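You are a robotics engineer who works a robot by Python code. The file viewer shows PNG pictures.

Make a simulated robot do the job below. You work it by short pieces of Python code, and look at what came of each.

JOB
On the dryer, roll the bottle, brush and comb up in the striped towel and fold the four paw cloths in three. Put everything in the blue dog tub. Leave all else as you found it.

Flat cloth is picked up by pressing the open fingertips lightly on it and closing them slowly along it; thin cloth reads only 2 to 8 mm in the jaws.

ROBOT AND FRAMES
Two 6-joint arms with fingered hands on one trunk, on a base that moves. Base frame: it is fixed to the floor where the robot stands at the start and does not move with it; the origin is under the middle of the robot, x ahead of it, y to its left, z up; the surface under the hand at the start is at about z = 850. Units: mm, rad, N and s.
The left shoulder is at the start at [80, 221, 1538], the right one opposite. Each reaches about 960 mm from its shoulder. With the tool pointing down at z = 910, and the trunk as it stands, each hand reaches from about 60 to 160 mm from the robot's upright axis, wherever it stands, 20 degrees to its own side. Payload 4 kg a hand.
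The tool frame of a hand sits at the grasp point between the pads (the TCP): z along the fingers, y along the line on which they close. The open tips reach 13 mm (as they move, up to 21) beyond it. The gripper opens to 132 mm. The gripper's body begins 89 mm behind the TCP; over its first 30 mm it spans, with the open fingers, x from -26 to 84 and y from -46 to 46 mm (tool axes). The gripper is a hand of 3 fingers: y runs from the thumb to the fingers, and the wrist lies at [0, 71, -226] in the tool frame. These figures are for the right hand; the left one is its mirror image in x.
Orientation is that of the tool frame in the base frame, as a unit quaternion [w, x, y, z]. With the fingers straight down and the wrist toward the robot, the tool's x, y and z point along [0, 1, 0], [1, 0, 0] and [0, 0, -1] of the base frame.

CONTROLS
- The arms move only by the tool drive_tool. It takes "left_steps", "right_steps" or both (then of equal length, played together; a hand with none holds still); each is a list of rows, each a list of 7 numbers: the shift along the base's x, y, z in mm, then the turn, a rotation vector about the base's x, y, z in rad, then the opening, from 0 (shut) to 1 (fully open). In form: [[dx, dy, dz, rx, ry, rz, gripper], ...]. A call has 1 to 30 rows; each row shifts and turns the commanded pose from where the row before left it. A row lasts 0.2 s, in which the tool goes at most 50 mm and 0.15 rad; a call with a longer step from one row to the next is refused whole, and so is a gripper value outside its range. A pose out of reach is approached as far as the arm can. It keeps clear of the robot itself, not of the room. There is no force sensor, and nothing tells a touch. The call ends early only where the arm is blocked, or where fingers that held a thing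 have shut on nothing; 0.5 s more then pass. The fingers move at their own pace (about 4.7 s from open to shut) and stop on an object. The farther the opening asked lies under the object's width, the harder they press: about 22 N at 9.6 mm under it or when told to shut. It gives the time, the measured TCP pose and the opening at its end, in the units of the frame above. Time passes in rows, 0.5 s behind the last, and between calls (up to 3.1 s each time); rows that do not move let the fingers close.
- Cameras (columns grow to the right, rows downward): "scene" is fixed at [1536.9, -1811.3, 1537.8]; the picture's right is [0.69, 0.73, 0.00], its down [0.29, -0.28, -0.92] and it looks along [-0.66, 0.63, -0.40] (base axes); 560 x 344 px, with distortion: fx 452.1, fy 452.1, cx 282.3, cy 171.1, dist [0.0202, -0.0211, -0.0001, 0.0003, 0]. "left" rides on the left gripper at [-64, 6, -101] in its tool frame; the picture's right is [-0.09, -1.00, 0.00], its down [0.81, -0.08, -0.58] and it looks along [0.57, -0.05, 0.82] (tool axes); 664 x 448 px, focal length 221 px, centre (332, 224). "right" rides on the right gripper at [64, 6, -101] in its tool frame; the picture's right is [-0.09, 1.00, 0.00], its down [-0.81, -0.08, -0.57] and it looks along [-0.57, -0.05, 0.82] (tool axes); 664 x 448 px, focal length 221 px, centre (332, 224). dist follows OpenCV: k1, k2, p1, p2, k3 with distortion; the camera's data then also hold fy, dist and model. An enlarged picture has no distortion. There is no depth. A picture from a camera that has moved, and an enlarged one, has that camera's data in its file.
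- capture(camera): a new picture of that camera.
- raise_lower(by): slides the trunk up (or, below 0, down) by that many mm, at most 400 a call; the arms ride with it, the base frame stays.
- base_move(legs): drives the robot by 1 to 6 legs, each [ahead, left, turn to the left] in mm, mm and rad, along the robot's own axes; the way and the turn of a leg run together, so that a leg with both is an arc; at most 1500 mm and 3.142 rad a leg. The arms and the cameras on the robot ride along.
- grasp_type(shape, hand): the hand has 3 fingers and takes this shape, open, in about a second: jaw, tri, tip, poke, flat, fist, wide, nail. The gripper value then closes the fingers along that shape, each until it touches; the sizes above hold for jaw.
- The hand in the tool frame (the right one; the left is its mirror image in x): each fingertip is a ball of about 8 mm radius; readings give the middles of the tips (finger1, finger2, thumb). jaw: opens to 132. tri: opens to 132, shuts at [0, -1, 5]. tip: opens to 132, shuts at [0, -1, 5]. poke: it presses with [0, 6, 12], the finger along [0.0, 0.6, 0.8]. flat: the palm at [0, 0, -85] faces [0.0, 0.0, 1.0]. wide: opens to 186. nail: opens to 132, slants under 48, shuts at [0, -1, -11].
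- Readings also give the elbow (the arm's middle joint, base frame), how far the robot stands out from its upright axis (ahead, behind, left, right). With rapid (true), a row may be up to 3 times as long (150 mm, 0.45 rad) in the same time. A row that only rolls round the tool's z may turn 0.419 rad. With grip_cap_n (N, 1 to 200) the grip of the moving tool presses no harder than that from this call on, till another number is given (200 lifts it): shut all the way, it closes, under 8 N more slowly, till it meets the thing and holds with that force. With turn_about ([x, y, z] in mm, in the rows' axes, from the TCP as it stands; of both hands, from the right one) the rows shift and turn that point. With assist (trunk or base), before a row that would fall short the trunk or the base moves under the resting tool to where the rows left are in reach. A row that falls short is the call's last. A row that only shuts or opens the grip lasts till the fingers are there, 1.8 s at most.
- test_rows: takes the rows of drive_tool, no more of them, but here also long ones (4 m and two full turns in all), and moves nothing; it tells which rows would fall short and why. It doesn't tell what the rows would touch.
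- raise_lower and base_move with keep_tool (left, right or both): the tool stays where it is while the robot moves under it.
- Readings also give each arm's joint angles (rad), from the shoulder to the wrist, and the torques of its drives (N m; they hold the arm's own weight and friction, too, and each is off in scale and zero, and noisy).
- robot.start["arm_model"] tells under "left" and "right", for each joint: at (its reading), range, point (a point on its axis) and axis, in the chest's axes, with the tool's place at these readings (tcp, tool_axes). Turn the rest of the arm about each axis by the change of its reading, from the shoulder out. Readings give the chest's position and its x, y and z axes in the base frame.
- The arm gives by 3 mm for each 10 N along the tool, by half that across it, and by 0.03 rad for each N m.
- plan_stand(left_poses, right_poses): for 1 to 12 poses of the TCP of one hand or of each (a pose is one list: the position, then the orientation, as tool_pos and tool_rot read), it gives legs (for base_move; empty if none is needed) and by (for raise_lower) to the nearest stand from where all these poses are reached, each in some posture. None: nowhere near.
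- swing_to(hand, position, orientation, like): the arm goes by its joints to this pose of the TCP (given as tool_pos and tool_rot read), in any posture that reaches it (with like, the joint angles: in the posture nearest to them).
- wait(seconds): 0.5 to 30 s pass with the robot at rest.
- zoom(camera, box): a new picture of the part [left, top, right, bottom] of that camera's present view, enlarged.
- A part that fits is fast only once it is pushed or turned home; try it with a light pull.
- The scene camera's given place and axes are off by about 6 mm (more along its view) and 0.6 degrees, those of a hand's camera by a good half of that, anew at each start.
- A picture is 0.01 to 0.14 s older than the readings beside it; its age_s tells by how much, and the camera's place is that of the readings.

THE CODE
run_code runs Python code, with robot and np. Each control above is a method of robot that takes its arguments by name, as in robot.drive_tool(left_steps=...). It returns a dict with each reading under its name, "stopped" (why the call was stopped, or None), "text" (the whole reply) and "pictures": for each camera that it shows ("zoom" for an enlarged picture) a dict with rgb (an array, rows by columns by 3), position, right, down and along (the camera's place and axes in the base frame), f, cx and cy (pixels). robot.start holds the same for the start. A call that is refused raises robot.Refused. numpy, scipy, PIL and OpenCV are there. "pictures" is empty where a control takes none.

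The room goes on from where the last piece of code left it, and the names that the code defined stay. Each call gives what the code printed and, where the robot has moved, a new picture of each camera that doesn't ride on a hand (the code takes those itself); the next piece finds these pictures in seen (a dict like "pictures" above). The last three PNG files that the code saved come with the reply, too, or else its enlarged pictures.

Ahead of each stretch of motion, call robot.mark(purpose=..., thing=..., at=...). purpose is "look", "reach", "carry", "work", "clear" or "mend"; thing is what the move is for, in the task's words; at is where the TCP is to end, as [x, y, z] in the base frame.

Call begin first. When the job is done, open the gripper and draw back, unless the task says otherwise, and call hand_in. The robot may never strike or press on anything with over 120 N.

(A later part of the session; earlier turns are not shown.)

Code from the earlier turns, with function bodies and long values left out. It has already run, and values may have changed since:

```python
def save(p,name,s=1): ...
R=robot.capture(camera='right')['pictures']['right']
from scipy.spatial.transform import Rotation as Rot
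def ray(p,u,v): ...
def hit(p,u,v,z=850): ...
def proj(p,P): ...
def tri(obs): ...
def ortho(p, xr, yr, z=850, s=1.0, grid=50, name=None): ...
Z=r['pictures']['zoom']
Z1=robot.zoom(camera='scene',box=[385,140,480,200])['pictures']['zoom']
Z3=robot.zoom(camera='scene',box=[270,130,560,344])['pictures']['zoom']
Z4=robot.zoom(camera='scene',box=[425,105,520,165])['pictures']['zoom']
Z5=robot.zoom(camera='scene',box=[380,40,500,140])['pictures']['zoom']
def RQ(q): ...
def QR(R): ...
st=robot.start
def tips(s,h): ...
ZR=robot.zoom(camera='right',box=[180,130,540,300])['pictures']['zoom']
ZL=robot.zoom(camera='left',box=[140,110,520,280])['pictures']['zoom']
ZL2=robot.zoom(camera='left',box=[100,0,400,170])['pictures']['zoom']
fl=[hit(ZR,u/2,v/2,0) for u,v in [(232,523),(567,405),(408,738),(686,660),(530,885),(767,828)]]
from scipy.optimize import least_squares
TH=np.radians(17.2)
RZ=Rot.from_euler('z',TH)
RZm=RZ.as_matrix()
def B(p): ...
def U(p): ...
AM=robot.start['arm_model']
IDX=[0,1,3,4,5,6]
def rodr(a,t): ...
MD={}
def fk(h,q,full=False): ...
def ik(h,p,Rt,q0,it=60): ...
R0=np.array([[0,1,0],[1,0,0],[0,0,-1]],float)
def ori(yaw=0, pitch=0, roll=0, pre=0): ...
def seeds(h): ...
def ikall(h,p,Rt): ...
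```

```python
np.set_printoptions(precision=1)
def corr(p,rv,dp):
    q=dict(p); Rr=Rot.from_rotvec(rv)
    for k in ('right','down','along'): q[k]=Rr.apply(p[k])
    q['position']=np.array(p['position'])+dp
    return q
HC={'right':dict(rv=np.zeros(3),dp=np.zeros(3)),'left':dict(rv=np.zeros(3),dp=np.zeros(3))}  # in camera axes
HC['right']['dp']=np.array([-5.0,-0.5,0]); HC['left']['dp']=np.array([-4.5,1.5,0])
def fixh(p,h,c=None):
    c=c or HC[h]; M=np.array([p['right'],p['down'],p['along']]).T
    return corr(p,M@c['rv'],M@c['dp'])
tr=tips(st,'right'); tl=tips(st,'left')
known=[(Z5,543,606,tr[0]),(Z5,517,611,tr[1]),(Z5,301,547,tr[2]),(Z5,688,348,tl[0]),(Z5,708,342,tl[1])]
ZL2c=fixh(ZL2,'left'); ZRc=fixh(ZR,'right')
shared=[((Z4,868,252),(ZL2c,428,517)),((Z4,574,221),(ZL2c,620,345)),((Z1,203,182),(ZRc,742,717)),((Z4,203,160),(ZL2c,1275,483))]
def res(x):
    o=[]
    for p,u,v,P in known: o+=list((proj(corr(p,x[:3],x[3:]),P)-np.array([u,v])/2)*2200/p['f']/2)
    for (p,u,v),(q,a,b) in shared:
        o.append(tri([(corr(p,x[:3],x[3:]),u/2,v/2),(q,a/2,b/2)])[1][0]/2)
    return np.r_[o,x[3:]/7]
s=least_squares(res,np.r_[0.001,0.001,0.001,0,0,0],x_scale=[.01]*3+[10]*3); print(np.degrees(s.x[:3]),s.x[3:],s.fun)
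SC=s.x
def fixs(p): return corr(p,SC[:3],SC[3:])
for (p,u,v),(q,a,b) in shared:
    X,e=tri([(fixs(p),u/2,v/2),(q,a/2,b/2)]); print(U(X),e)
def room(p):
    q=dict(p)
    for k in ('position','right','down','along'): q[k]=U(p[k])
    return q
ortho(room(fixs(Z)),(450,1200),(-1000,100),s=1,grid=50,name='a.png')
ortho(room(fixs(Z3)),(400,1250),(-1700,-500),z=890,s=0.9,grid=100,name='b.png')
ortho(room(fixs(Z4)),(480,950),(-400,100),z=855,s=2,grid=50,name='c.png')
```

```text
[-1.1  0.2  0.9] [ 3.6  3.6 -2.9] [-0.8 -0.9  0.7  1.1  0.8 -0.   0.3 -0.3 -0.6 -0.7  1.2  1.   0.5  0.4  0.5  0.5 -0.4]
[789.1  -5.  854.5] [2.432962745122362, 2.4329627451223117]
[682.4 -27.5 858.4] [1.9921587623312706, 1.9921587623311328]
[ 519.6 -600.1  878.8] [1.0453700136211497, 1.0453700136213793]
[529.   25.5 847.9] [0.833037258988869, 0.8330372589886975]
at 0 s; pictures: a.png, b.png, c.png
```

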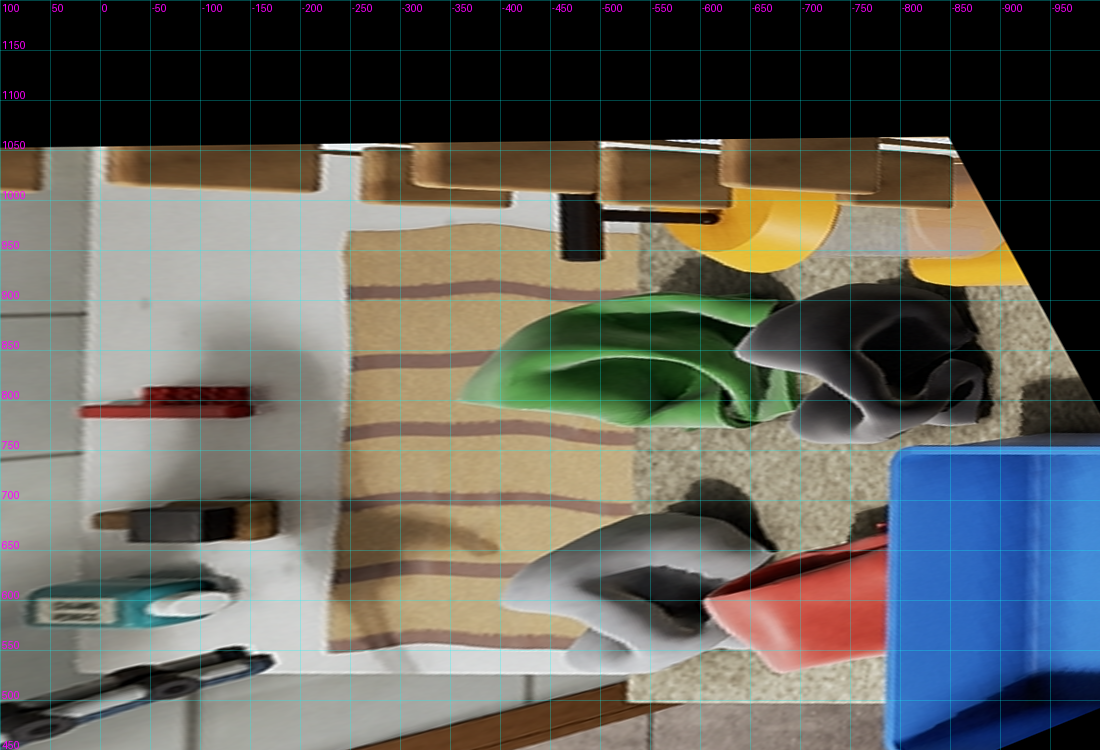

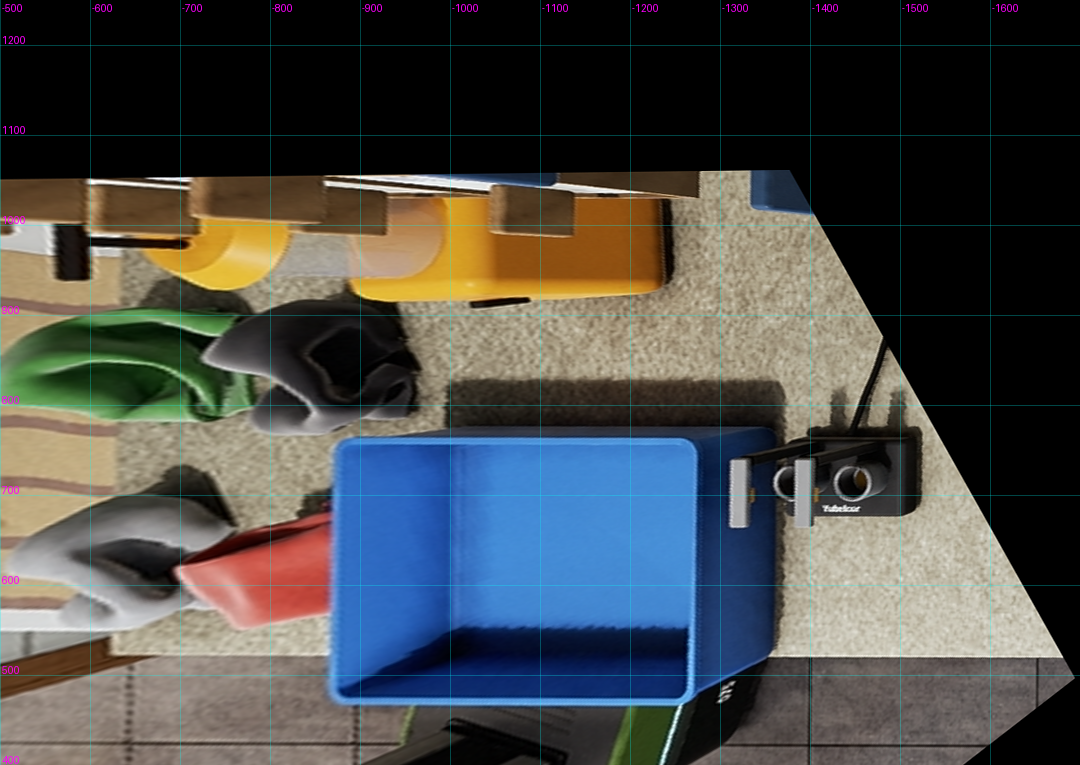

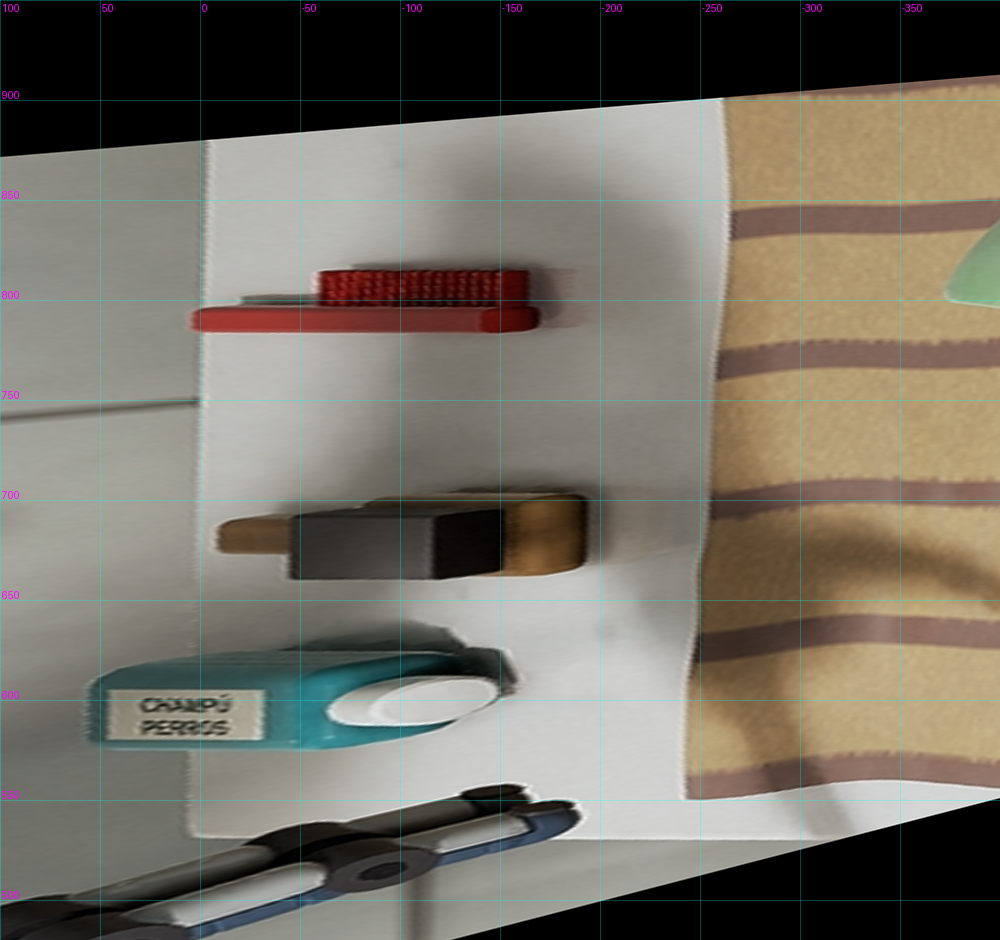

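```python
np.set_printoptions(precision=2)
class G: pass
g=G(); g.s=dict(robot.start); g.cmd={}; g.grip={'left':1.0,'right':1.0}; g.log=[]; g.tiplog=[]
def meas(h): return U(g.s[h+'_tool_pos']), RZm.T@RQ(g.s[h+'_tool_rot']).as_matrix()
def sync(hs=('left','right')):
    for h in hs: g.cmd[h]=meas(h)
sync()
def chest():
    A=np.array(g.s['chest axes'],float).T; u_,_,vt=np.linalg.svd(A)
    return U(g.s['chest position']), RZm.T@(u_@vt)
def upd(r):
    for k,v in r.items():
        if k!='pictures': g.s[k]=v
    for h in ('left','right'): g.tiplog.append((h,g.s[h+'_shape'],g.s[h+'_finger_gap'],g.s[h+'_fingertips']))
    if r.get('stopped'): print('STOPPED:',r['stopped'])
def show(hs=('left','right')):
    c,Rc=chest(); print('t',g.s['time_s'],'chest',c.round(1),'head',round(np.degrees(np.arctan2(Rc[1,0],Rc[0,0])),1))
    for h in hs:
        p,Rm=meas(h); print(h,'pos',p.round(1),'err',(p-g.cmd[h][0]).round(1),'ang',round(np.degrees(np.linalg.norm(Rot.from_matrix(Rm@g.cmd[h][1].T).as_rotvec())),1),'gap',g.s[h+'_finger_gap'],'q',np.array(g.s[h+'_joint angles']),'tips',(p+np.array(g.s[h+'_fingertips'])@Rm.T).round(1).tolist())
def ikr(h,p,Rm,q0=None,ch=None):
    c,Rc=ch or chest()
    if q0 is None: q0=[0,0.3,0,1.6,0,-1.2,-2.6 if h=='right' else 2.6]
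    return ik(h,Rc.T@(np.array(p,float)-c),Rc.T@Rm,q0)
for h,sg in (('left',-1),('right',1)):
    print(h,ikr(h,[500,-sg*120,860],ori(sg*170),ch=(np.array([0,0,1388.]),np.eye(3))))
for cz in (1388,1330,1280):
  ch=(np.array([194,-260,cz]),np.eye(3)); print(cz)
  for h,p,o in [('left',(605,-75,862),ori(-180)),('left',(683,-160,862),ori(-180)),('left',(798,-95,862),ori(-180)),('left',(720,-450,862),ori(-180)),
              ('left',(550,-290,862),ori(-180)),('right',(550,-480,862),ori(168)),('left',(965,-290,862),ori(-180)),('right',(965,-480,862),ori(168)),
              ('left',(760,-290,880),ori(-180,-40)),('right',(760,-480,880),ori(168,-40)),('left',(600,-290,880),ori(-180,30)),('right',(600,-480,880),ori(168,30))]:
    q,e,a=ikr(h,p,o,ch=ch); print('  ',h,p,q,round(e,1),round(a,3))
```

```text
left (array([-0.31,  0.03,  0.  ,  1.88, -0.32, -1.29,  3.  ]), np.float64(55.789284366868834), np.float64(0.6129213309055745))
right (array([-0.31, -0.01,  0.  ,  1.9 , -0.32, -1.27, -2.66]), np.float64(0.015222463095173595), np.float64(1.3735141682329727e-05))
1388
   left (605, -75, 862) [-0.14 -0.28  0.    2.17 -0.09 -1.2   3.  ] 25.3 0.278
   left (683, -160, 862) [-0.34 -0.01  0.    1.92 -0.23 -1.26  3.  ] 43.4 0.477
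   left (798, -95, 862) [-0.12  0.23  0.    1.61 -0.09 -1.16  3.  ] 24.4 0.268
   left (720, -450, 862) [-0.83  0.64  0.    1.03 -0.53 -1.21  3.  ] 94.1 1.034
   left (550, -290, 862) [-0.86 -0.03  0.    1.99 -0.51 -1.48  3.  ] 84.2 0.925
   right (550, -480, 862) [-0.07 -0.45  0.    2.29 -0.2  -1.17 -2.84] 0.0 0.0
   left (965, -290, 862) [-0.39  1.2   0.    0.03 -0.47 -0.5   3.  ] 107.1 0.844
   right (965, -480, 862) [-0.02  0.76  0.    0.75 -0.2  -0.84 -2.83] 0.0 0.0
   left (760, -290, 880) [-0.41  0.87  0.    0.58  0.   -1.45  3.  ] 49.7 0.547
   right (760, -480, 880) [-0.03  0.58  0.    1.1  -0.13 -1.7  -2.97] 0.0 0.0
   left (600, -290, 880) [-1.05 -0.09  0.    1.97 -1.04 -1.22  3.  ] 109.9 1.207
   right (600, -480, 880) [-0.1  -0.62  0.    2.24 -0.51 -0.47 -2.48] 0.0 0.0
1330
   left (605, -75, 862) [-0.14 -0.23  0.    2.31 -0.09 -1.39  3.  ] 23.7 0.26
   left (683, -160, 862) [-0.34  0.04  0.    2.04 -0.22 -1.42  3.  ] 39.9 0.438
   left (798, -95, 862) [-0.12  0.27  0.    1.74 -0.08 -1.31  3.  ] 23.1 0.254
   left (720, -450, 862) [-0.82  0.64  0.    1.21 -0.5  -1.36  3.  ] 86.0 0.946
   left (550, -290, 862) [-0.86  0.01  0.    2.12 -0.51 -1.62  3.  ] 76.6 0.841
   right (550, -480, 862) [-0.07 -0.4   0.    2.43 -0.18 -1.35 -2.88] 0.0 0.0
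   left (965, -290, 862) [-0.39  1.12  0.    0.26 -0.36 -0.75  3.  ] 63.9 0.71
   right (965, -480, 862) [-0.02  0.74  0.    0.96 -0.18 -1.02 -2.87] 0.0 0.0
   left (760, -290, 880) [-0.41  0.83  0.    0.83  0.   -1.66  3.  ] 49.7 0.547
   right (760, -480, 880) [-0.03  0.6   0.    1.24 -0.14 -1.85 -2.99] 0.0 0.0
   left (600, -290, 880) [-1.03 -0.08  0.    2.12 -0.99 -1.3   3.  ] 96.4 1.058
   right (600, -480, 880) [-0.1  -0.61  0.    2.41 -0.39 -0.63 -2.62] 0.0 0.0
1280
   left (605, -75, 862) [-0.14 -0.16  0.    2.41 -0.09 -1.56  3.  ] 22.3 0.245
   left (683, -160, 862) [-0.34  0.1   0.    2.13 -0.22 -1.57  3.  ] 36.9 0.406
   left (798, -95, 862) [-0.12  0.32  0.    1.82 -0.08 -1.45  3.  ] 22.1 0.243
   left (720, -450, 862) [-0.82  0.65  0.    1.32 -0.49 -1.47  3.  ] 80.3 0.882
   left (550, -290, 862) [-0.86  0.07  0.    2.21 -0.52 -1.75  3.  ] 69.8 0.766
   right (550, -480, 862) [-0.07 -0.33  0.    2.54 -0.18 -1.54 -2.92] 0.0 0.0
   left (965, -290, 862) [-0.38  1.04  0.    0.56 -0.3  -0.96  3.  ] 55.9 0.614
   right (965, -480, 862) [-0.02  0.76  0.    1.07 -0.16 -1.16 -2.89] 0.0 0.0
   left (760, -290, 880) [-0.41  0.84  0.    0.96  0.   -1.8   3.  ] 49.7 0.547
   right (760, -480, 880) [-0.03  0.63  0.    1.33 -0.15 -1.98 -3.  ] 0.8 0.009
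   left (600, -290, 880) [-1.02 -0.05  0.    2.23 -0.96 -1.37  3.  ] 85.0 0.934
   right (600, -480, 880) [-0.1  -0.58  0.    2.54 -0.32 -0.79 -2.71] 0.0 0.0
at 0 s; pictures: none, as the robot has not moved
```

```python
def ikr(h,p,Rm,q0=None,ch=None):
    c,Rc=ch or chest()
    if q0 is None: q0=[0,0.3,0,1.6,0,-1.2,-2.6]
    return ik(h,Rc.T@(np.array(p,float)-c),Rc.T@Rm,q0)
for cz in (1388,1340):
  ch=(np.array([194,-260,cz]),np.eye(3)); print(cz)
  for h,p,o in [('left',(605,-75,862),ori(-180)),('left',(683,-160,862),ori(-180)),('left',(798,-95,862),ori(-180)),('left',(720,-450,862),ori(-180)),
              ('left',(550,-290,862),ori(-180)),('right',(550,-480,862),ori(172)),('left',(965,-290,862),ori(-180)),('left',(965,-290,862),ori(-180,10)),('right',(965,-480,862),ori(172)),
              ('left',(760,-290,880),ori(-180,-40)),('right',(760,-480,880),ori(172,-40)),('left',(600,-290,880),ori(-180,30)),('right',(600,-480,880),ori(172,30))]:
    q,e,a=ikr(h,p,o,ch=ch); print('  ',h,p,q,round(e,1),round(a,3))
```

```text
1388
   left (605, -75, 862) [-0.14 -0.29  0.    2.17 -0.09 -1.19 -3.  ] 0.1 0.001
   left (683, -160, 862) [-0.34 -0.03  0.    1.93 -0.23 -1.24 -2.8 ] 0.0 0.0
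   left (798, -95, 862) [-0.12  0.22  0.    1.62 -0.09 -1.15 -3.  ] 1.0 0.011
   left (720, -450, 862) [-0.83  0.51  0.    1.2  -0.52 -1.24 -2.26] 0.0 0.0
   left (550, -290, 862) [-0.88 -0.13  0.    2.03 -0.52 -1.43 -2.32] 0.0 0.0
   right (550, -480, 862) [-0.05 -0.45  0.    2.29 -0.13 -1.15 -2.94] 0.0 0.0
   left (965, -290, 862) [-0.38  1.13  0.    0.03 -0.43 -0.55 -2.48] 19.1 0.026
   left (965, -290, 862) [-0.4   0.86  0.    0.53 -0.54 -0.63 -2.42] 0.0 0.0
   right (965, -480, 862) [-0.02  0.76  0.    0.76 -0.14 -0.83 -2.93] 0.0 0.0
   left (760, -290, 880) [-0.41  0.79  0.    0.74  0.   -1.53 -2.73] 0.0 0.0
   right (760, -480, 880) [-0.02  0.58  0.    1.11 -0.09 -1.69 -3.  ] 2.3 0.025
   left (600, -290, 880) [-1.02 -0.23  0.    1.98 -1.08 -1.13 -1.97] 0.0 0.0
   right (600, -480, 880) [-0.07 -0.62  0.    2.24 -0.37 -0.43 -2.67] 0.0 0.0
1340
   left (605, -75, 862) [-0.14 -0.25  0.    2.29 -0.09 -1.35 -3.  ] 1.4 0.015
   left (683, -160, 862) [-0.34  0.01  0.    2.03 -0.22 -1.38 -2.83] 0.0 0.0
   left (798, -95, 862) [-0.12  0.25  0.    1.72 -0.08 -1.28 -3.  ] 2.1 0.023
   left (720, -450, 862) [-0.83  0.52  0.    1.32 -0.5  -1.35 -2.33] 0.0 0.0
   left (550, -290, 862) [-0.88 -0.09  0.    2.14 -0.52 -1.56 -2.39] 0.0 0.0
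   right (550, -480, 862) [-0.05 -0.42  0.    2.41 -0.13 -1.31 -2.96] 0.0 0.0
   left (965, -290, 862) [-0.38  1.04  0.    0.36 -0.35 -0.77 -2.59] 0.0 0.0
   left (965, -290, 862) [-0.4   0.8   0.    0.78 -0.43 -0.8  -2.56] 0.0 0.0
   right (965, -480, 862) [-0.02  0.74  0.    0.93 -0.12 -0.99 -2.95] 0.0 0.0
   left (760, -290, 880) [-0.41  0.77  0.    0.91  0.   -1.68 -2.73] 0.0 0.0
   right (760, -480, 880) [-0.02  0.59  0.    1.23 -0.09 -1.82 -3.  ] 3.4 0.037
   left (600, -290, 880) [-1.02 -0.21  0.    2.11 -1.02 -1.21 -2.1 ] 0.0 0.0
   right (600, -480, 880) [-0.07 -0.62  0.    2.38 -0.29 -0.57 -2.77] 0.0 0.0
at 0 s; pictures: none, as the robot has not moved
```

```python
def basepose():
    c,Rc=chest(); hd=np.arctan2(Rc[1,0],Rc[0,0])
    return np.array([c[0]-4.2*np.cos(hd),c[1]-4.2*np.sin(hd),hd])
def leg(u,v,hd=0.0,frm=None):
    b=basepose() if frm is None else np.array(frm,float); t=np.radians(hd)-b[2]
    d=np.array([[np.cos(b[2]),np.sin(b[2])],[-np.sin(b[2]),np.cos(b[2])]])@(np.array([u,v])-b[:2])
    V=np.eye(2) if abs(t)<1e-4 else np.array([[np.sin(t),-(1-np.cos(t))],[1-np.cos(t),np.sin(t)]])/t
    a=np.linalg.solve(V,d); return [float(a[0]),float(a[1]),float(t)]
def base_to(u,v,hd=0.0,**kw):
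    r=robot.base_move(legs=[leg(u,v,hd)],**kw); upd(r); sync(); return r
def trunk(by,**kw):
    r=robot.raise_lower(by=float(by),**kw); upd(r); sync(); return r
def mark(purpose,thing,at): robot.mark(purpose=purpose,thing=thing,at=[float(x) for x in B(at)])
def cam(h):
    p=robot.capture(camera=h)['pictures'][h]; raw=p
    q=room(fixs(p) if h=='scene' else fixh(p,h)); q['raw']=raw; q['h']=h; return q
def zoom(h,box):
    p=robot.zoom(camera=h,box=[int(b) for b in box])['pictures']['zoom']
    q=room(fixs(p) if h=='scene' else fixh(p,h)); q['raw']=p; q['h']=h; return q
print(leg(188,-245))
mark('reach','bottle',(670,-25,961))
r=base_to(188,-245); print(r['text']); show()
```

```text
[223.37510794794176, -214.83960360646762, 0.3001964963432717]
STOPPED: stopped in leg 1: the robot was blocked; the commanded pose is now the measured one
time_s: 8.0
left_tool_pos: [638.8, 188.7, 961.0]
left_tool_rot: [0.146, 0.578, 0.778, 0.198]
left_finger_gap: 132.0
left_shape: jaw
left_fingertips: [[-11.7, 74.0, 5.5], [11.7, 74.4, 5.0], [-0.1, -74.7, 3.9]]
left_joint angles: [-0.002, -0.07, 0.0, 1.848, 0.0, -1.976, 0.002]
left_joint torques: [-0.3, 9.64, 0.59, 7.44, -0.08, 0.12, -0.05]
left_elbow: [263.0, 77.0, 1161.0]
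right_tool_pos: [918.9, -220.8, 958.9]
right_tool_rot: [-0.002, 0.596, 0.803, -0.001]
right_finger_gap: 132.0
right_shape: jaw
right_fingertips: [[12.3, 73.7, 5.5], [-11.6, 74.3, 5.8], [0.0, -75.3, 3.2]]
right_joint angles: [0.051, 0.819, 0.0, 0.499, -0.037, -2.016, -0.054]
right_joint torques: [1.36, 18.34, 0.72, 5.31, 0.32, -0.3, 0.32]
right_elbow: [670.0, -278.0, 1310.0]
trunk travel left (down, up): [-790.0, 50.0]
robot x, y, heading: [240.3, -157.7, 0.296]
stands out: [760.0, 290.0, 290.0, 300.0]
chest position: [244.9, -161.1, 1537.8]
chest axes: [[0.9574, 0.2889, -0.0039], [-0.2889, 0.9574, 0.0011], [0.0041, 0.0, 1.0]]
stopped in leg 1: the robot was blocked; the commanded pose is now the measured one
t 8.0 chest [ 186.3 -226.3 1537.8] head -0.4
left pos [666.   -8.6 961. ] err [0. 0. 0.] ang 0.0 gap 132.0 q [-0.   -0.07  0.    1.85  0.   -1.98  0.  ] tips [[733.6, -20.9, 991.4], [733.9, 2.5, 992.1], [602.2, -8.2, 921.9]]
right pos [ 812.5 -482.7  958.9] err [0. 0. 0.] ang 0.0 gap 132.0 q [ 0.05  0.82  0.    0.5  -0.04 -2.02 -0.05] tips [[886.3, -470.8, 953.1], [886.7, -494.7, 952.8], [737.2, -482.2, 956.0]]
at 8 s; pictures: scene
```

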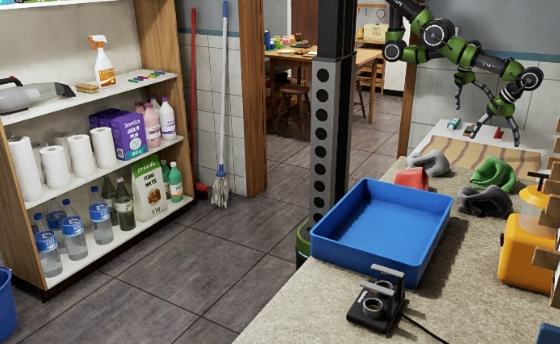

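```python
L1=cam('left');R1=cam('right');save(L1,'l.png',1.5);save(R1,'r.png',1.5)
Zs=zoom('scene',[260,0,560,290]);save(Zs,'a.png',2.2)
```

```text
at 8 s; pictures: l.png, r.png, a.png
```

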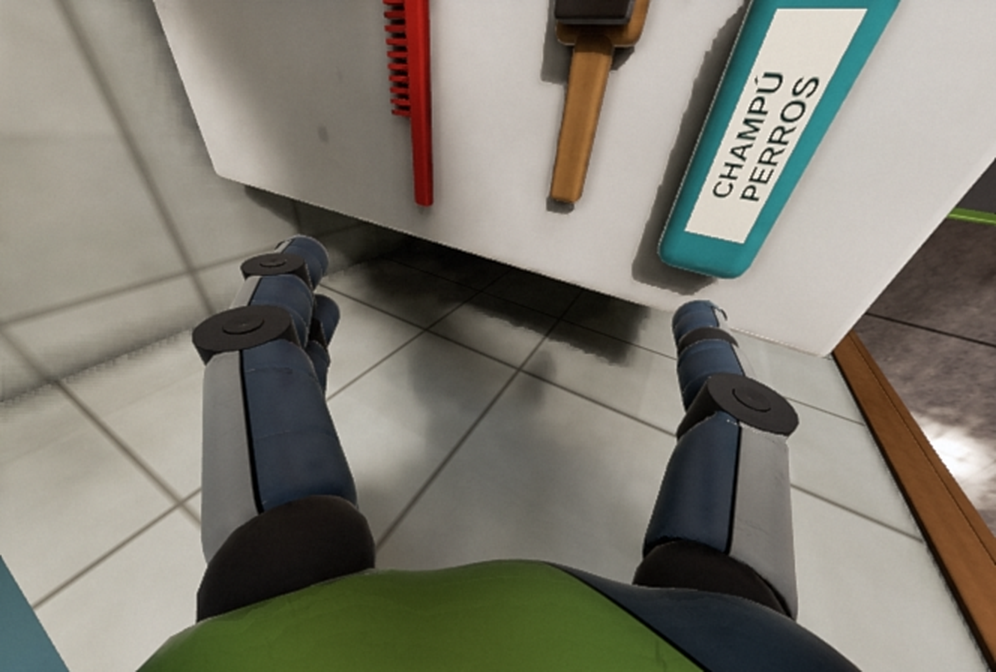

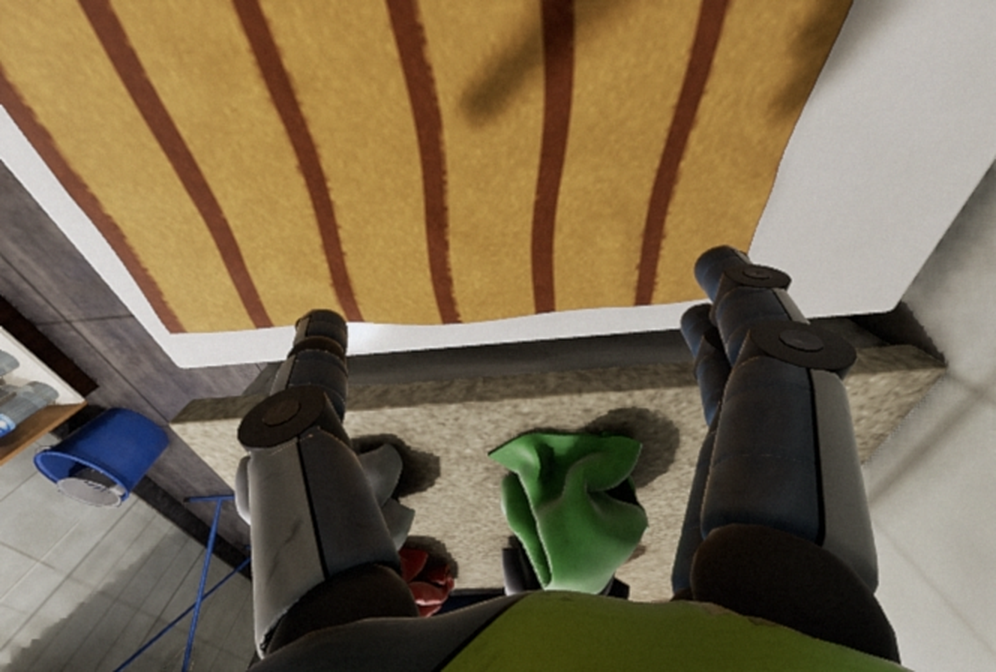

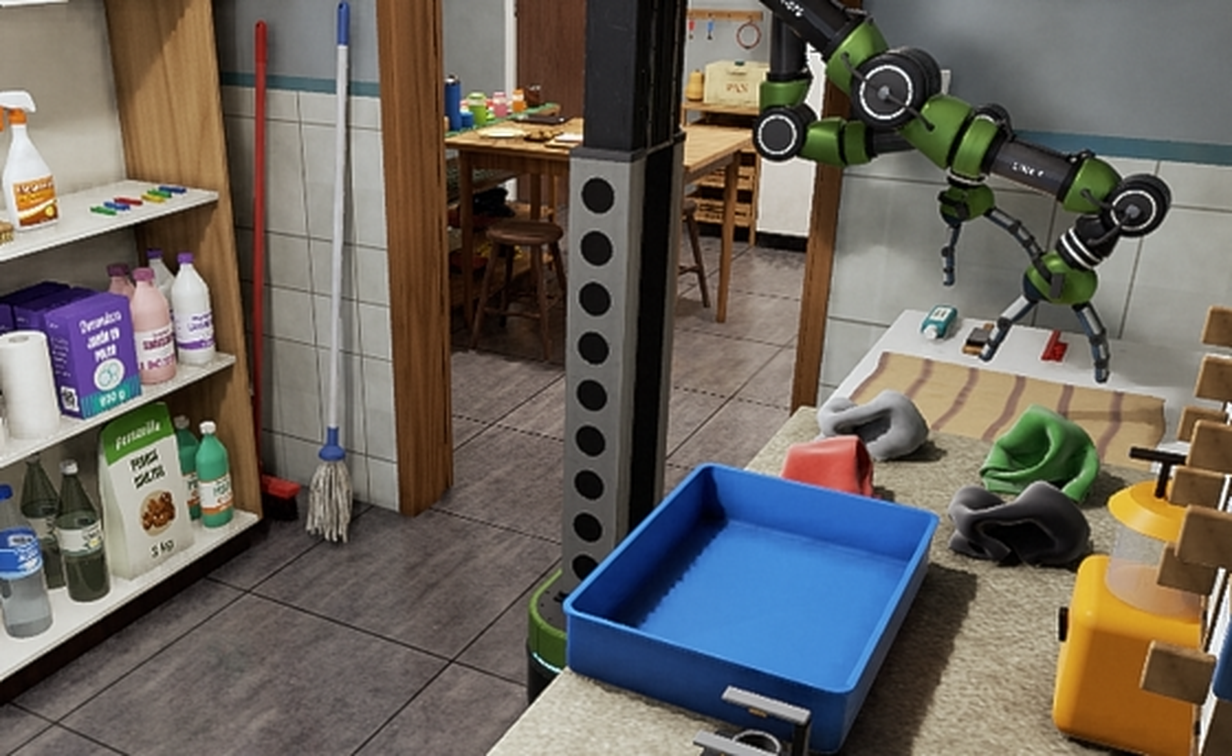

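```python
np.set_printoptions(precision=1)
ortho(L1,(520,860),(-200,60),z=865,s=3,grid=20,name='a.png')
ortho(R1,(500,1150),(-900,-350),z=851,s=1.5,grid=50,name='b.png')
L0=room(fixh(ZL2,'left'))
for nm,a,b in [('comb end',(428,517),(424,203)),('brush end',(620,345),(565,200)),('label c1',(759,242),(685,230)),('label c2',(858,203),(744,244)),('dryer BL',(125,675),(216,175)),('dryer FL',(1275,483),(830,356))]:
    print(nm,tri([(L0,a[0]/2,a[1]/2),(L1,b[0]/1.5,b[1]/1.5)]))
Z4r=room(fixs(Z4))
for nm,a,b in [('label c1',(405,156),(685,230)),('label c2',(346,149),(744,244)),('label c3',(369,208),(763,9)),('label c4',(307,199),(868,9)),('comb end',(868,252),(424,203)),('brush end',(574,221),(565,200)),('bristle',(588,250),(556,15)),('bristle',(505,237),(629,18))]:
    print(nm,tri([(Z4r,a[0]/2,a[1]/2),(L1,b[0]/1.5,b[1]/1.5)]))
R0r=room(fixh(ZR,'right'))
for nm,a,b in [('towel',(755,504),(170,333)),('dryer',(728,590),(179,368)),('counter',(742,717),(169,423))]:
    print(nm,tri([(R0r,a[0]/2,a[1]/2),(R1,b[0]/1.5,b[1]/1.5)]))
```

```text
comb end (array([793.5,  -5.9, 849.2]), [0.24612764716192068, 0.24612764716201974])
brush end (array([684.8, -28.7, 853.7]), [0.25566176693274656, 0.255661766932685])
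label c1 (array([618.4, -30.8, 874.4]), [0.5442196503544222, 0.5442196503544529])
label c2 (array([593.8, -30.4, 875.1]), [0.6213899859560833, 0.6213899859559735])
dryer BL (array([1101.5,   22.2,  838.1]), [1.2347011070336602, 1.2347011070338756])
dryer FL (array([529.2,  24.2, 846.7]), [1.8082991736461334, 1.8082991736461933])
label c1 (array([617.9, -31.4, 878.5]), [0.9372621078357704, 0.9372621078356959])
label c2 (array([594.2, -30.5, 877.8]), [0.34970202189618216, 0.3497020218964966])
label c3 (array([ 620. , -105.3,  878.1]), [2.4420485758945416, 2.4420485758945207])
label c4 (array([ 594. , -104.8,  878. ]), [0.26482690178681273, 0.26482690178691987])
comb end (array([789.6,  -7.3, 856.4]), [1.4216045481575992, 1.4216045481577786])
brush end (array([683.5, -29.7, 860.4]), [0.5679006225983133, 0.567900622598238])
bristle (array([ 699.1, -104.4,  873. ]), [0.4979940811138, 0.497994081113573])
bristle (array([ 668.1, -103.4,  873.3]), [0.728096101407022, 0.728096101407003])
towel (array([ 547.8, -535. ,  850.7]), [0.4302920807002668, 0.43029208070003827])
dryer (array([ 529.2, -570.2,  848.8]), [0.6527925448733432, 0.6527925448734524])
counter (array([ 519.9, -604.9,  876.4]), [1.41409621663553, 1.414096216635147])
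at 8 s; pictures: a.png, b.png
```

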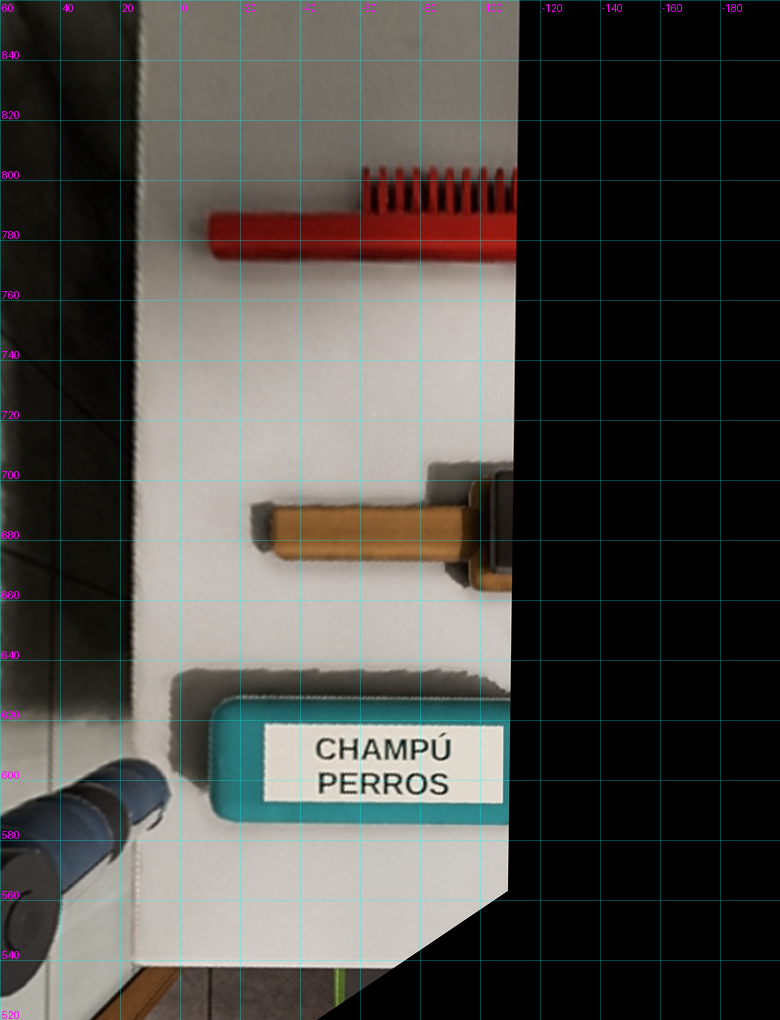

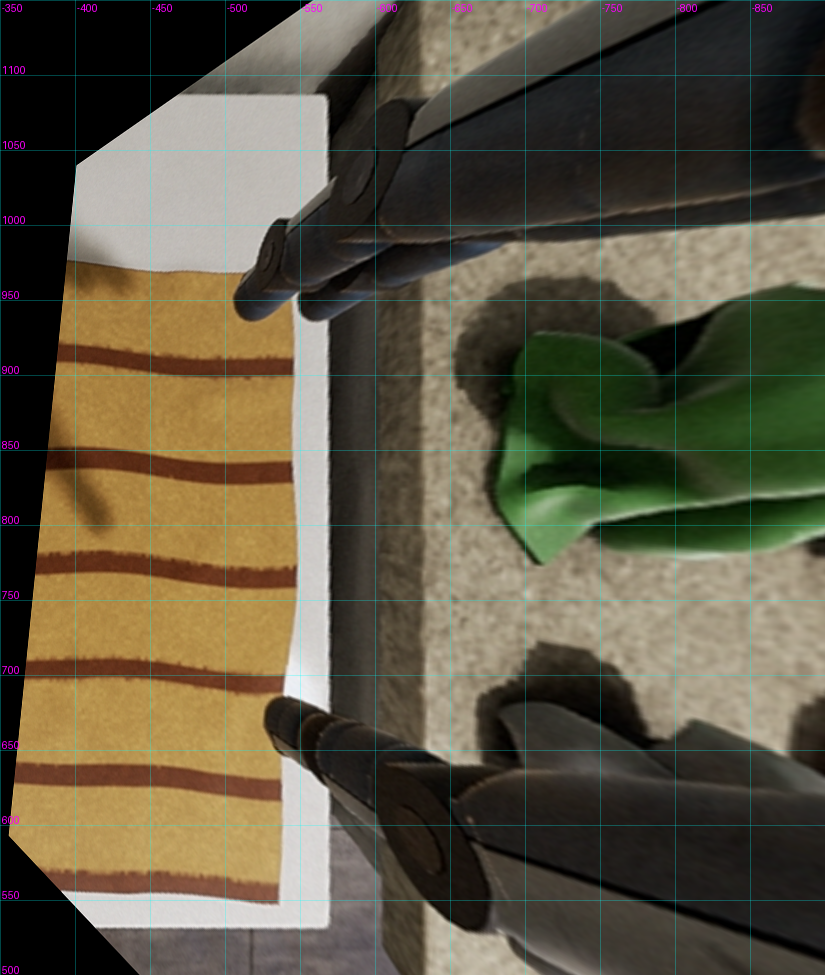

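```python
from scipy.interpolate import PchipInterpolator
def topar(h,p,Rm):
    a=Rot.from_matrix(Rm@R0.T).as_euler('XYZ',degrees=True) # roll,-pitch,yaw
    yaw=a[2]
    if h=='right' and yaw<-90: yaw+=360
    if h=='left' and yaw>90: yaw-=360
    return np.array([p[0],p[1],p[2],yaw,-a[1],a[0]])
def cur(h): return np.r_[topar(h,*g.cmd[h]),g.grip[h]*132]
def poses2rows(h,ps):
    p0,Rp=g.cmd[h]; rows=[]
    for p,Rm,gap in ps:
        rows.append([float(x) for x in np.r_[B(p-p0),B(Rot.from_matrix(Rm@Rp.T).as_rotvec()),np.clip(gap/132,0,1)]]); p0,Rp=p,Rm
    return rows
def play(P,test=False,**kw):
    n=max(len(v) for v in P.values())
    P={h:list(v)+[v[-1]]*(n-len(v)) for h,v in P.items()}
    if test:
        t=robot.test_rows(**{h+'_steps':poses2rows(h,v[:30]) for h,v in P.items()}); print(t['text']); return t
    for i in range(0,n,30):
        r=robot.drive_tool(**{h+'_steps':poses2rows(h,v[i:i+30]) for h,v in P.items()},**kw); upd(r)
        for h,v in P.items():
            e=v[i:i+30][-1]; g.cmd[h]=(np.array(e[0]),e[1]); g.grip[h]=float(np.clip(e[2]/132,0,1))
        if r.get('stopped'):
            sync(list(P)); return r
    return r
def spline(h,W,ns,start=None):
    # W: waypoints [u,v,z,yaw,pitch,roll,gap] (None = keep); ns: rows for each stretch
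    X=[cur(h) if start is None else np.array(start,float)]
    for w in W:
        w=list(w)+[None]*(7-len(w)); X.append(np.array([X[-1][i] if w[i] is None else w[i] for i in range(7)],float))
    T=np.r_[0,np.cumsum(ns)]; X=np.array(X)
    f=PchipInterpolator(np.r_[-1,T,T[-1]+1],np.vstack([X[0],X,X[-1]]))
    out=[]
    for t in range(1,int(T[-1])+1):
        x=f(t); out.append((x[:3].copy(),ori(x[3],x[4],x[5]),float(np.interp(t,T,X[:,6]))))
    return out
def check(P,ch=None,verbose=True):
    ok=True
    for h,ps in P.items():
        q=np.array(g.s[h+'_joint angles']); worst=0;wa=0; p0,Rp=g.cmd[h]; ms=0;mr=0;mq=0; bad=[]
        for i,(p,Rm,gap) in enumerate(ps):
            q2,e,a=ikr(h,p,Rm,q,ch); mq=max(mq,np.abs(q2-q).max()); q=q2
            if e>2.5 or a>0.025: bad.append((i,round(e),round(a,2)))
            ms=max(ms,np.linalg.norm(p-p0)); mr=max(mr,np.linalg.norm(Rot.from_matrix(Rm@Rp.T).as_rotvec())); p0,Rp=p,Rm
        good=not bad and ms<=49.9 and mr<=0.1495
        ok&=good
        if verbose or not good: print(h,'rows',len(ps),'step %.1f rot %.3f dq %.2f'%(ms,mr,mq),'qend',[round(float(x),2) for x in q],'BAD' if not good else '',bad[:8])
    return ok
def go(ns,L=None,R=None,force=False,dry=False,**kw):
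    P={}
    if L is not None: P['left']=spline('left',L,ns)
    if R is not None: P['right']=spline('right',R,ns)
    ok=check(P,verbose=dry)
    if dry: return P
    if not ok and not force: raise RuntimeError('path not feasible')
    return play(P,**kw)
def jpath(h,w,n,gap):
    q0=np.array(g.s[h+'_joint angles']); q1,e,a=ikr(h,w[:3],ori(*w[3:6])); print(h,q1.round(2).tolist(),e,a)
    c,Rc=chest(); out=[]
    p00,R00=fk(h,q0); dp=g.cmd[h][0]-(c+Rc@p00)
    s=np.minimum(np.minimum(np.arange(1,n+1),np.arange(n,0,-1))/3,1); s=np.cumsum(s)/s.sum()
    for k in s:
        p,Rm=fk(h,q0+(q1-q0)*k); out.append((c+Rc@p+dp*(1-k),Rc@Rm,g.grip[h]*132+(gap-g.grip[h]*132)*k))
    return out
P={'left':jpath('left',[606,-72,1100,-180,0,0],26,72),'right':jpath('right',[590,-560,1190,150,0,0],26,60)}
check(P)
for h in P: print(np.array([topar(h,p,Rm) for p,Rm,_ in P[h]])[::3])
play(P,test=True)
```

```text
left [-0.23, -0.16, 0.0, 2.34, -0.15, -1.49, -2.94] 0.0009188345742492442 3.8034628610036502e-06
right [0.27, 0.02, 0.0, 2.48, -0.16, -1.82, -2.99] 0.02831276857352322 4.5610236106211356e-05
left rows 26 step 16.1 rot 0.135 dq 0.12 qend [-0.23, -0.16, 0.0, 2.34, -0.15, -1.49, -2.94]  []
right rows 26 step 24.6 rot 0.125 dq 0.12 qend [0.27, 0.02, 0.0, 2.48, -0.16, -1.82, -2.99]  []
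[[ 668.1  -13.2  963.5   -3.3   29.2   -1.8]
 [ 677.4  -48.9  984.6  -27.    31.5  -15.8]
 [ 674.3  -84.8 1008.3  -53.6   28.1  -29.1]
 [ 660.  -111.7 1029.   -77.5   20.3  -36.8]
 [ 639.8 -126.3 1045.3  -99.1   11.   -38.2]
 [ 619.7 -127.7 1057.6 -119.9    2.5  -34. ]
 [ 605.3 -116.8 1068.3 -140.6   -3.   -25.2]
 [ 600.3  -96.8 1081.  -161.1   -4.   -13.2]
 [ 604.9  -74.8 1097.5 -178.    -0.7   -1.5]]
[[ 816.1 -481.3  959.7    1.2    1.     1.3]
 [ 836.6 -471.3  972.8   16.3    8.    11.8]
 [ 841.1 -463.7  998.6   36.2   11.9   22.5]
 [ 825.9 -461.8 1030.    57.3   11.5   30.4]
 [ 794.  -467.  1061.9   78.2    8.1   33.9]
 [ 750.1 -480.3 1092.    98.1    3.6   32. ]
 [ 699.1 -501.4 1121.1  117.1    0.    25.1]
 [ 645.2 -528.9 1152.3  134.6   -1.3   14. ]
 [ 596.2 -556.5 1185.4  148.4   -0.3    1.7]]
every row is in reach
left fingertips at the last pose, as now bent (base frame): [[524.0, 101.0, 1096.0], [531.0, 78.0, 1096.0], [670.0, 133.0, 1097.0]]
right fingertips at the last pose, as now bent (base frame): [[651.0, -356.0, 1187.0], [656.0, -332.0, 1187.0], [799.0, -377.0, 1188.0]]
at 8 s; pictures: scene
```

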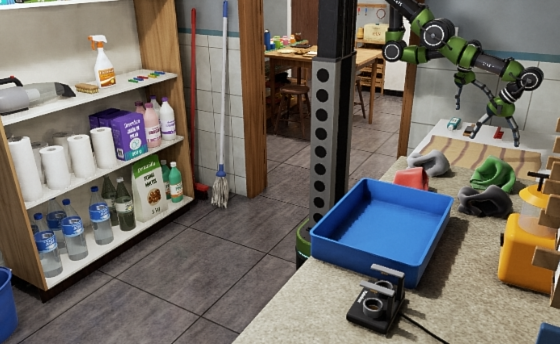

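```python
mark('reach','bottle',(606,-72,862))
play(P); show()
L2=cam('left');R2=cam('right');save(L2,'l.png',1.5);save(R2,'r.png',1.5)
ortho(L2,(500,1100),(-600,60),z=852,s=1.5,grid=50,name='a.png')
```

```text
t 14.7 chest [ 182.6 -225.3 1537.8] head -0.4
left pos [ 604.3  -71.  1100.9] err [-1.7  1.   0.9] ang 0.2 gap 71.9 q [-0.2 -0.2  0.   2.3 -0.2 -1.5 -2.9] tips [[560.4, -59.3, 1096.5], [560.1, -83.3, 1096.7], [649.1, -70.8, 1097.7]]
right pos [ 586.5 -558.9 1191.9] err [-3.4  1.1  1.9] ang 0.4 gap 59.4 q [ 0.3  0.   0.   2.5 -0.2 -1.8 -3. ] tips [[547.1, -550.2, 1187.1], [559.4, -529.2, 1186.9], [620.6, -578.1, 1187.2]]
at 15 s; pictures: scene, l.png, r.png, a.png
```

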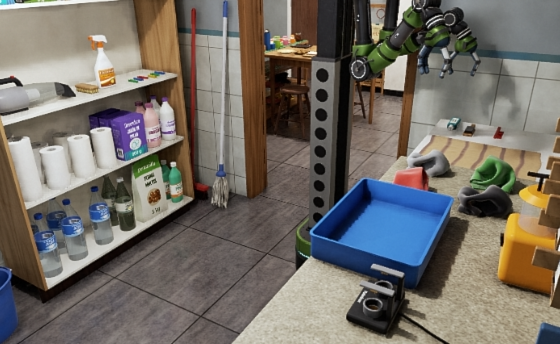

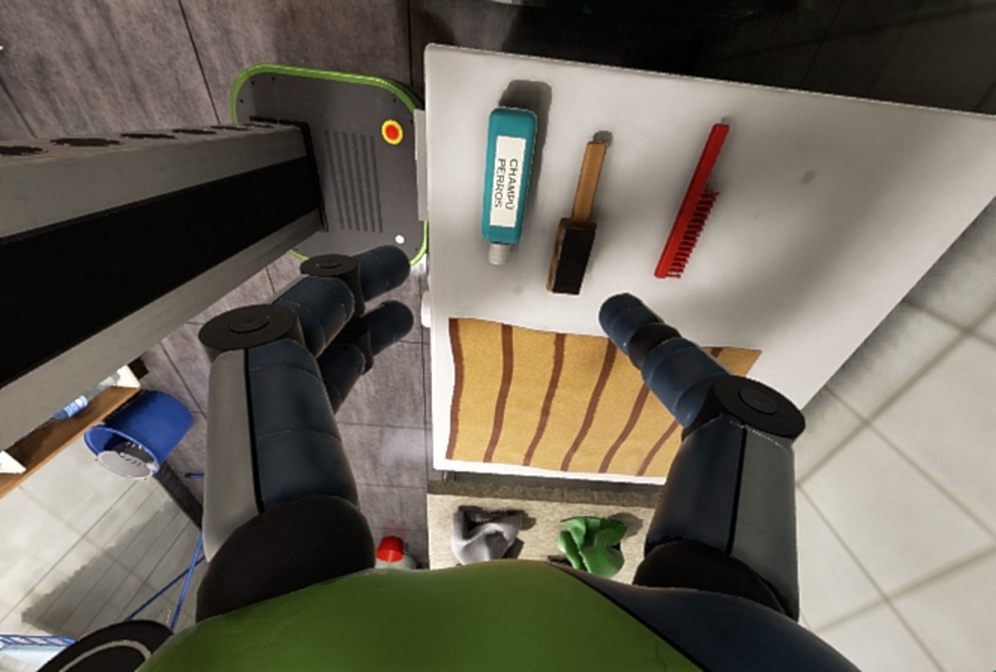

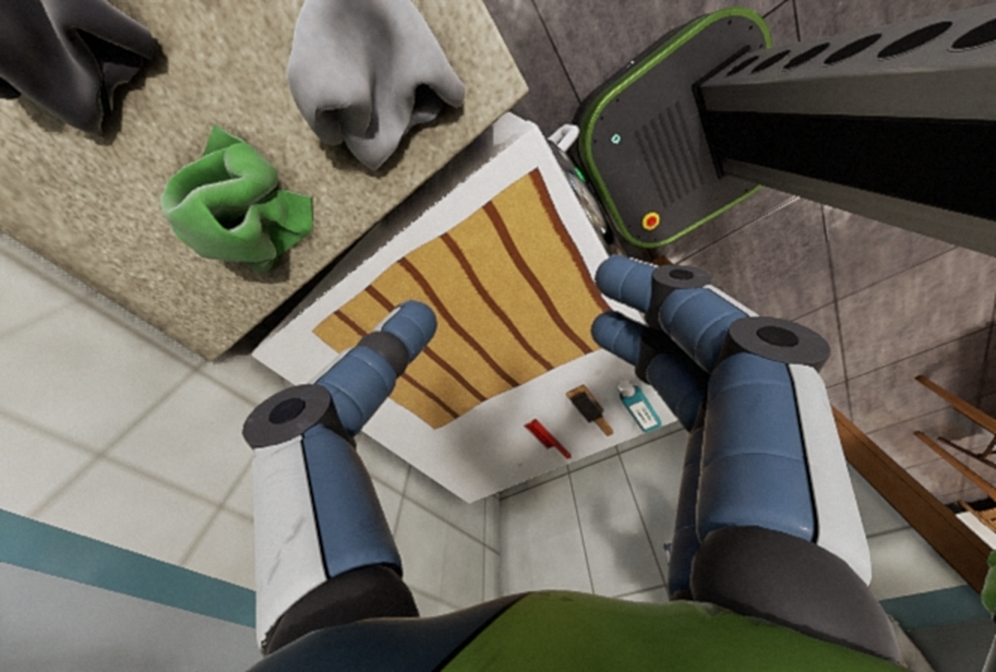

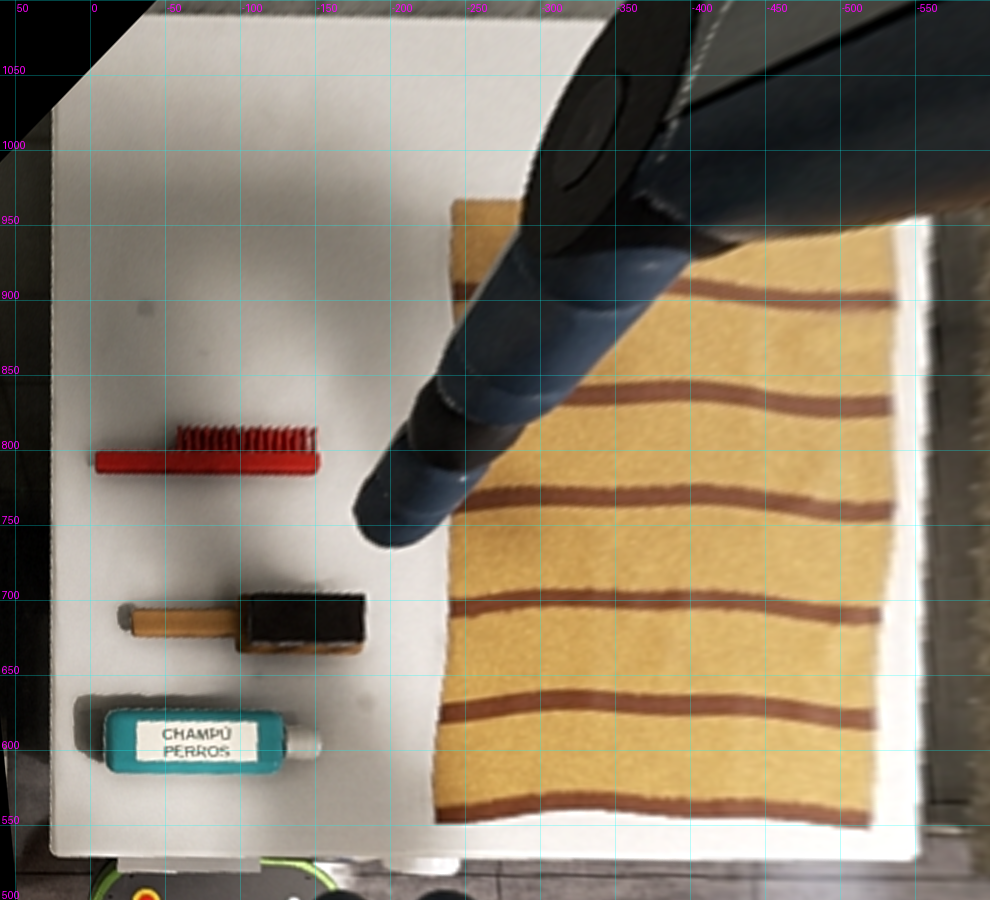

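```python
L2a=zoom('left',[270,20,530,230]);save(L2a,'a.png',2)
R2a=zoom('right',[155,70,460,345]);save(R2a,'b.png',2)
L2b=zoom('left',[270,190,530,380]);save(L2b,'c.png',2)
```

```text
at 15 s; pictures: a.png, b.png, c.png
```

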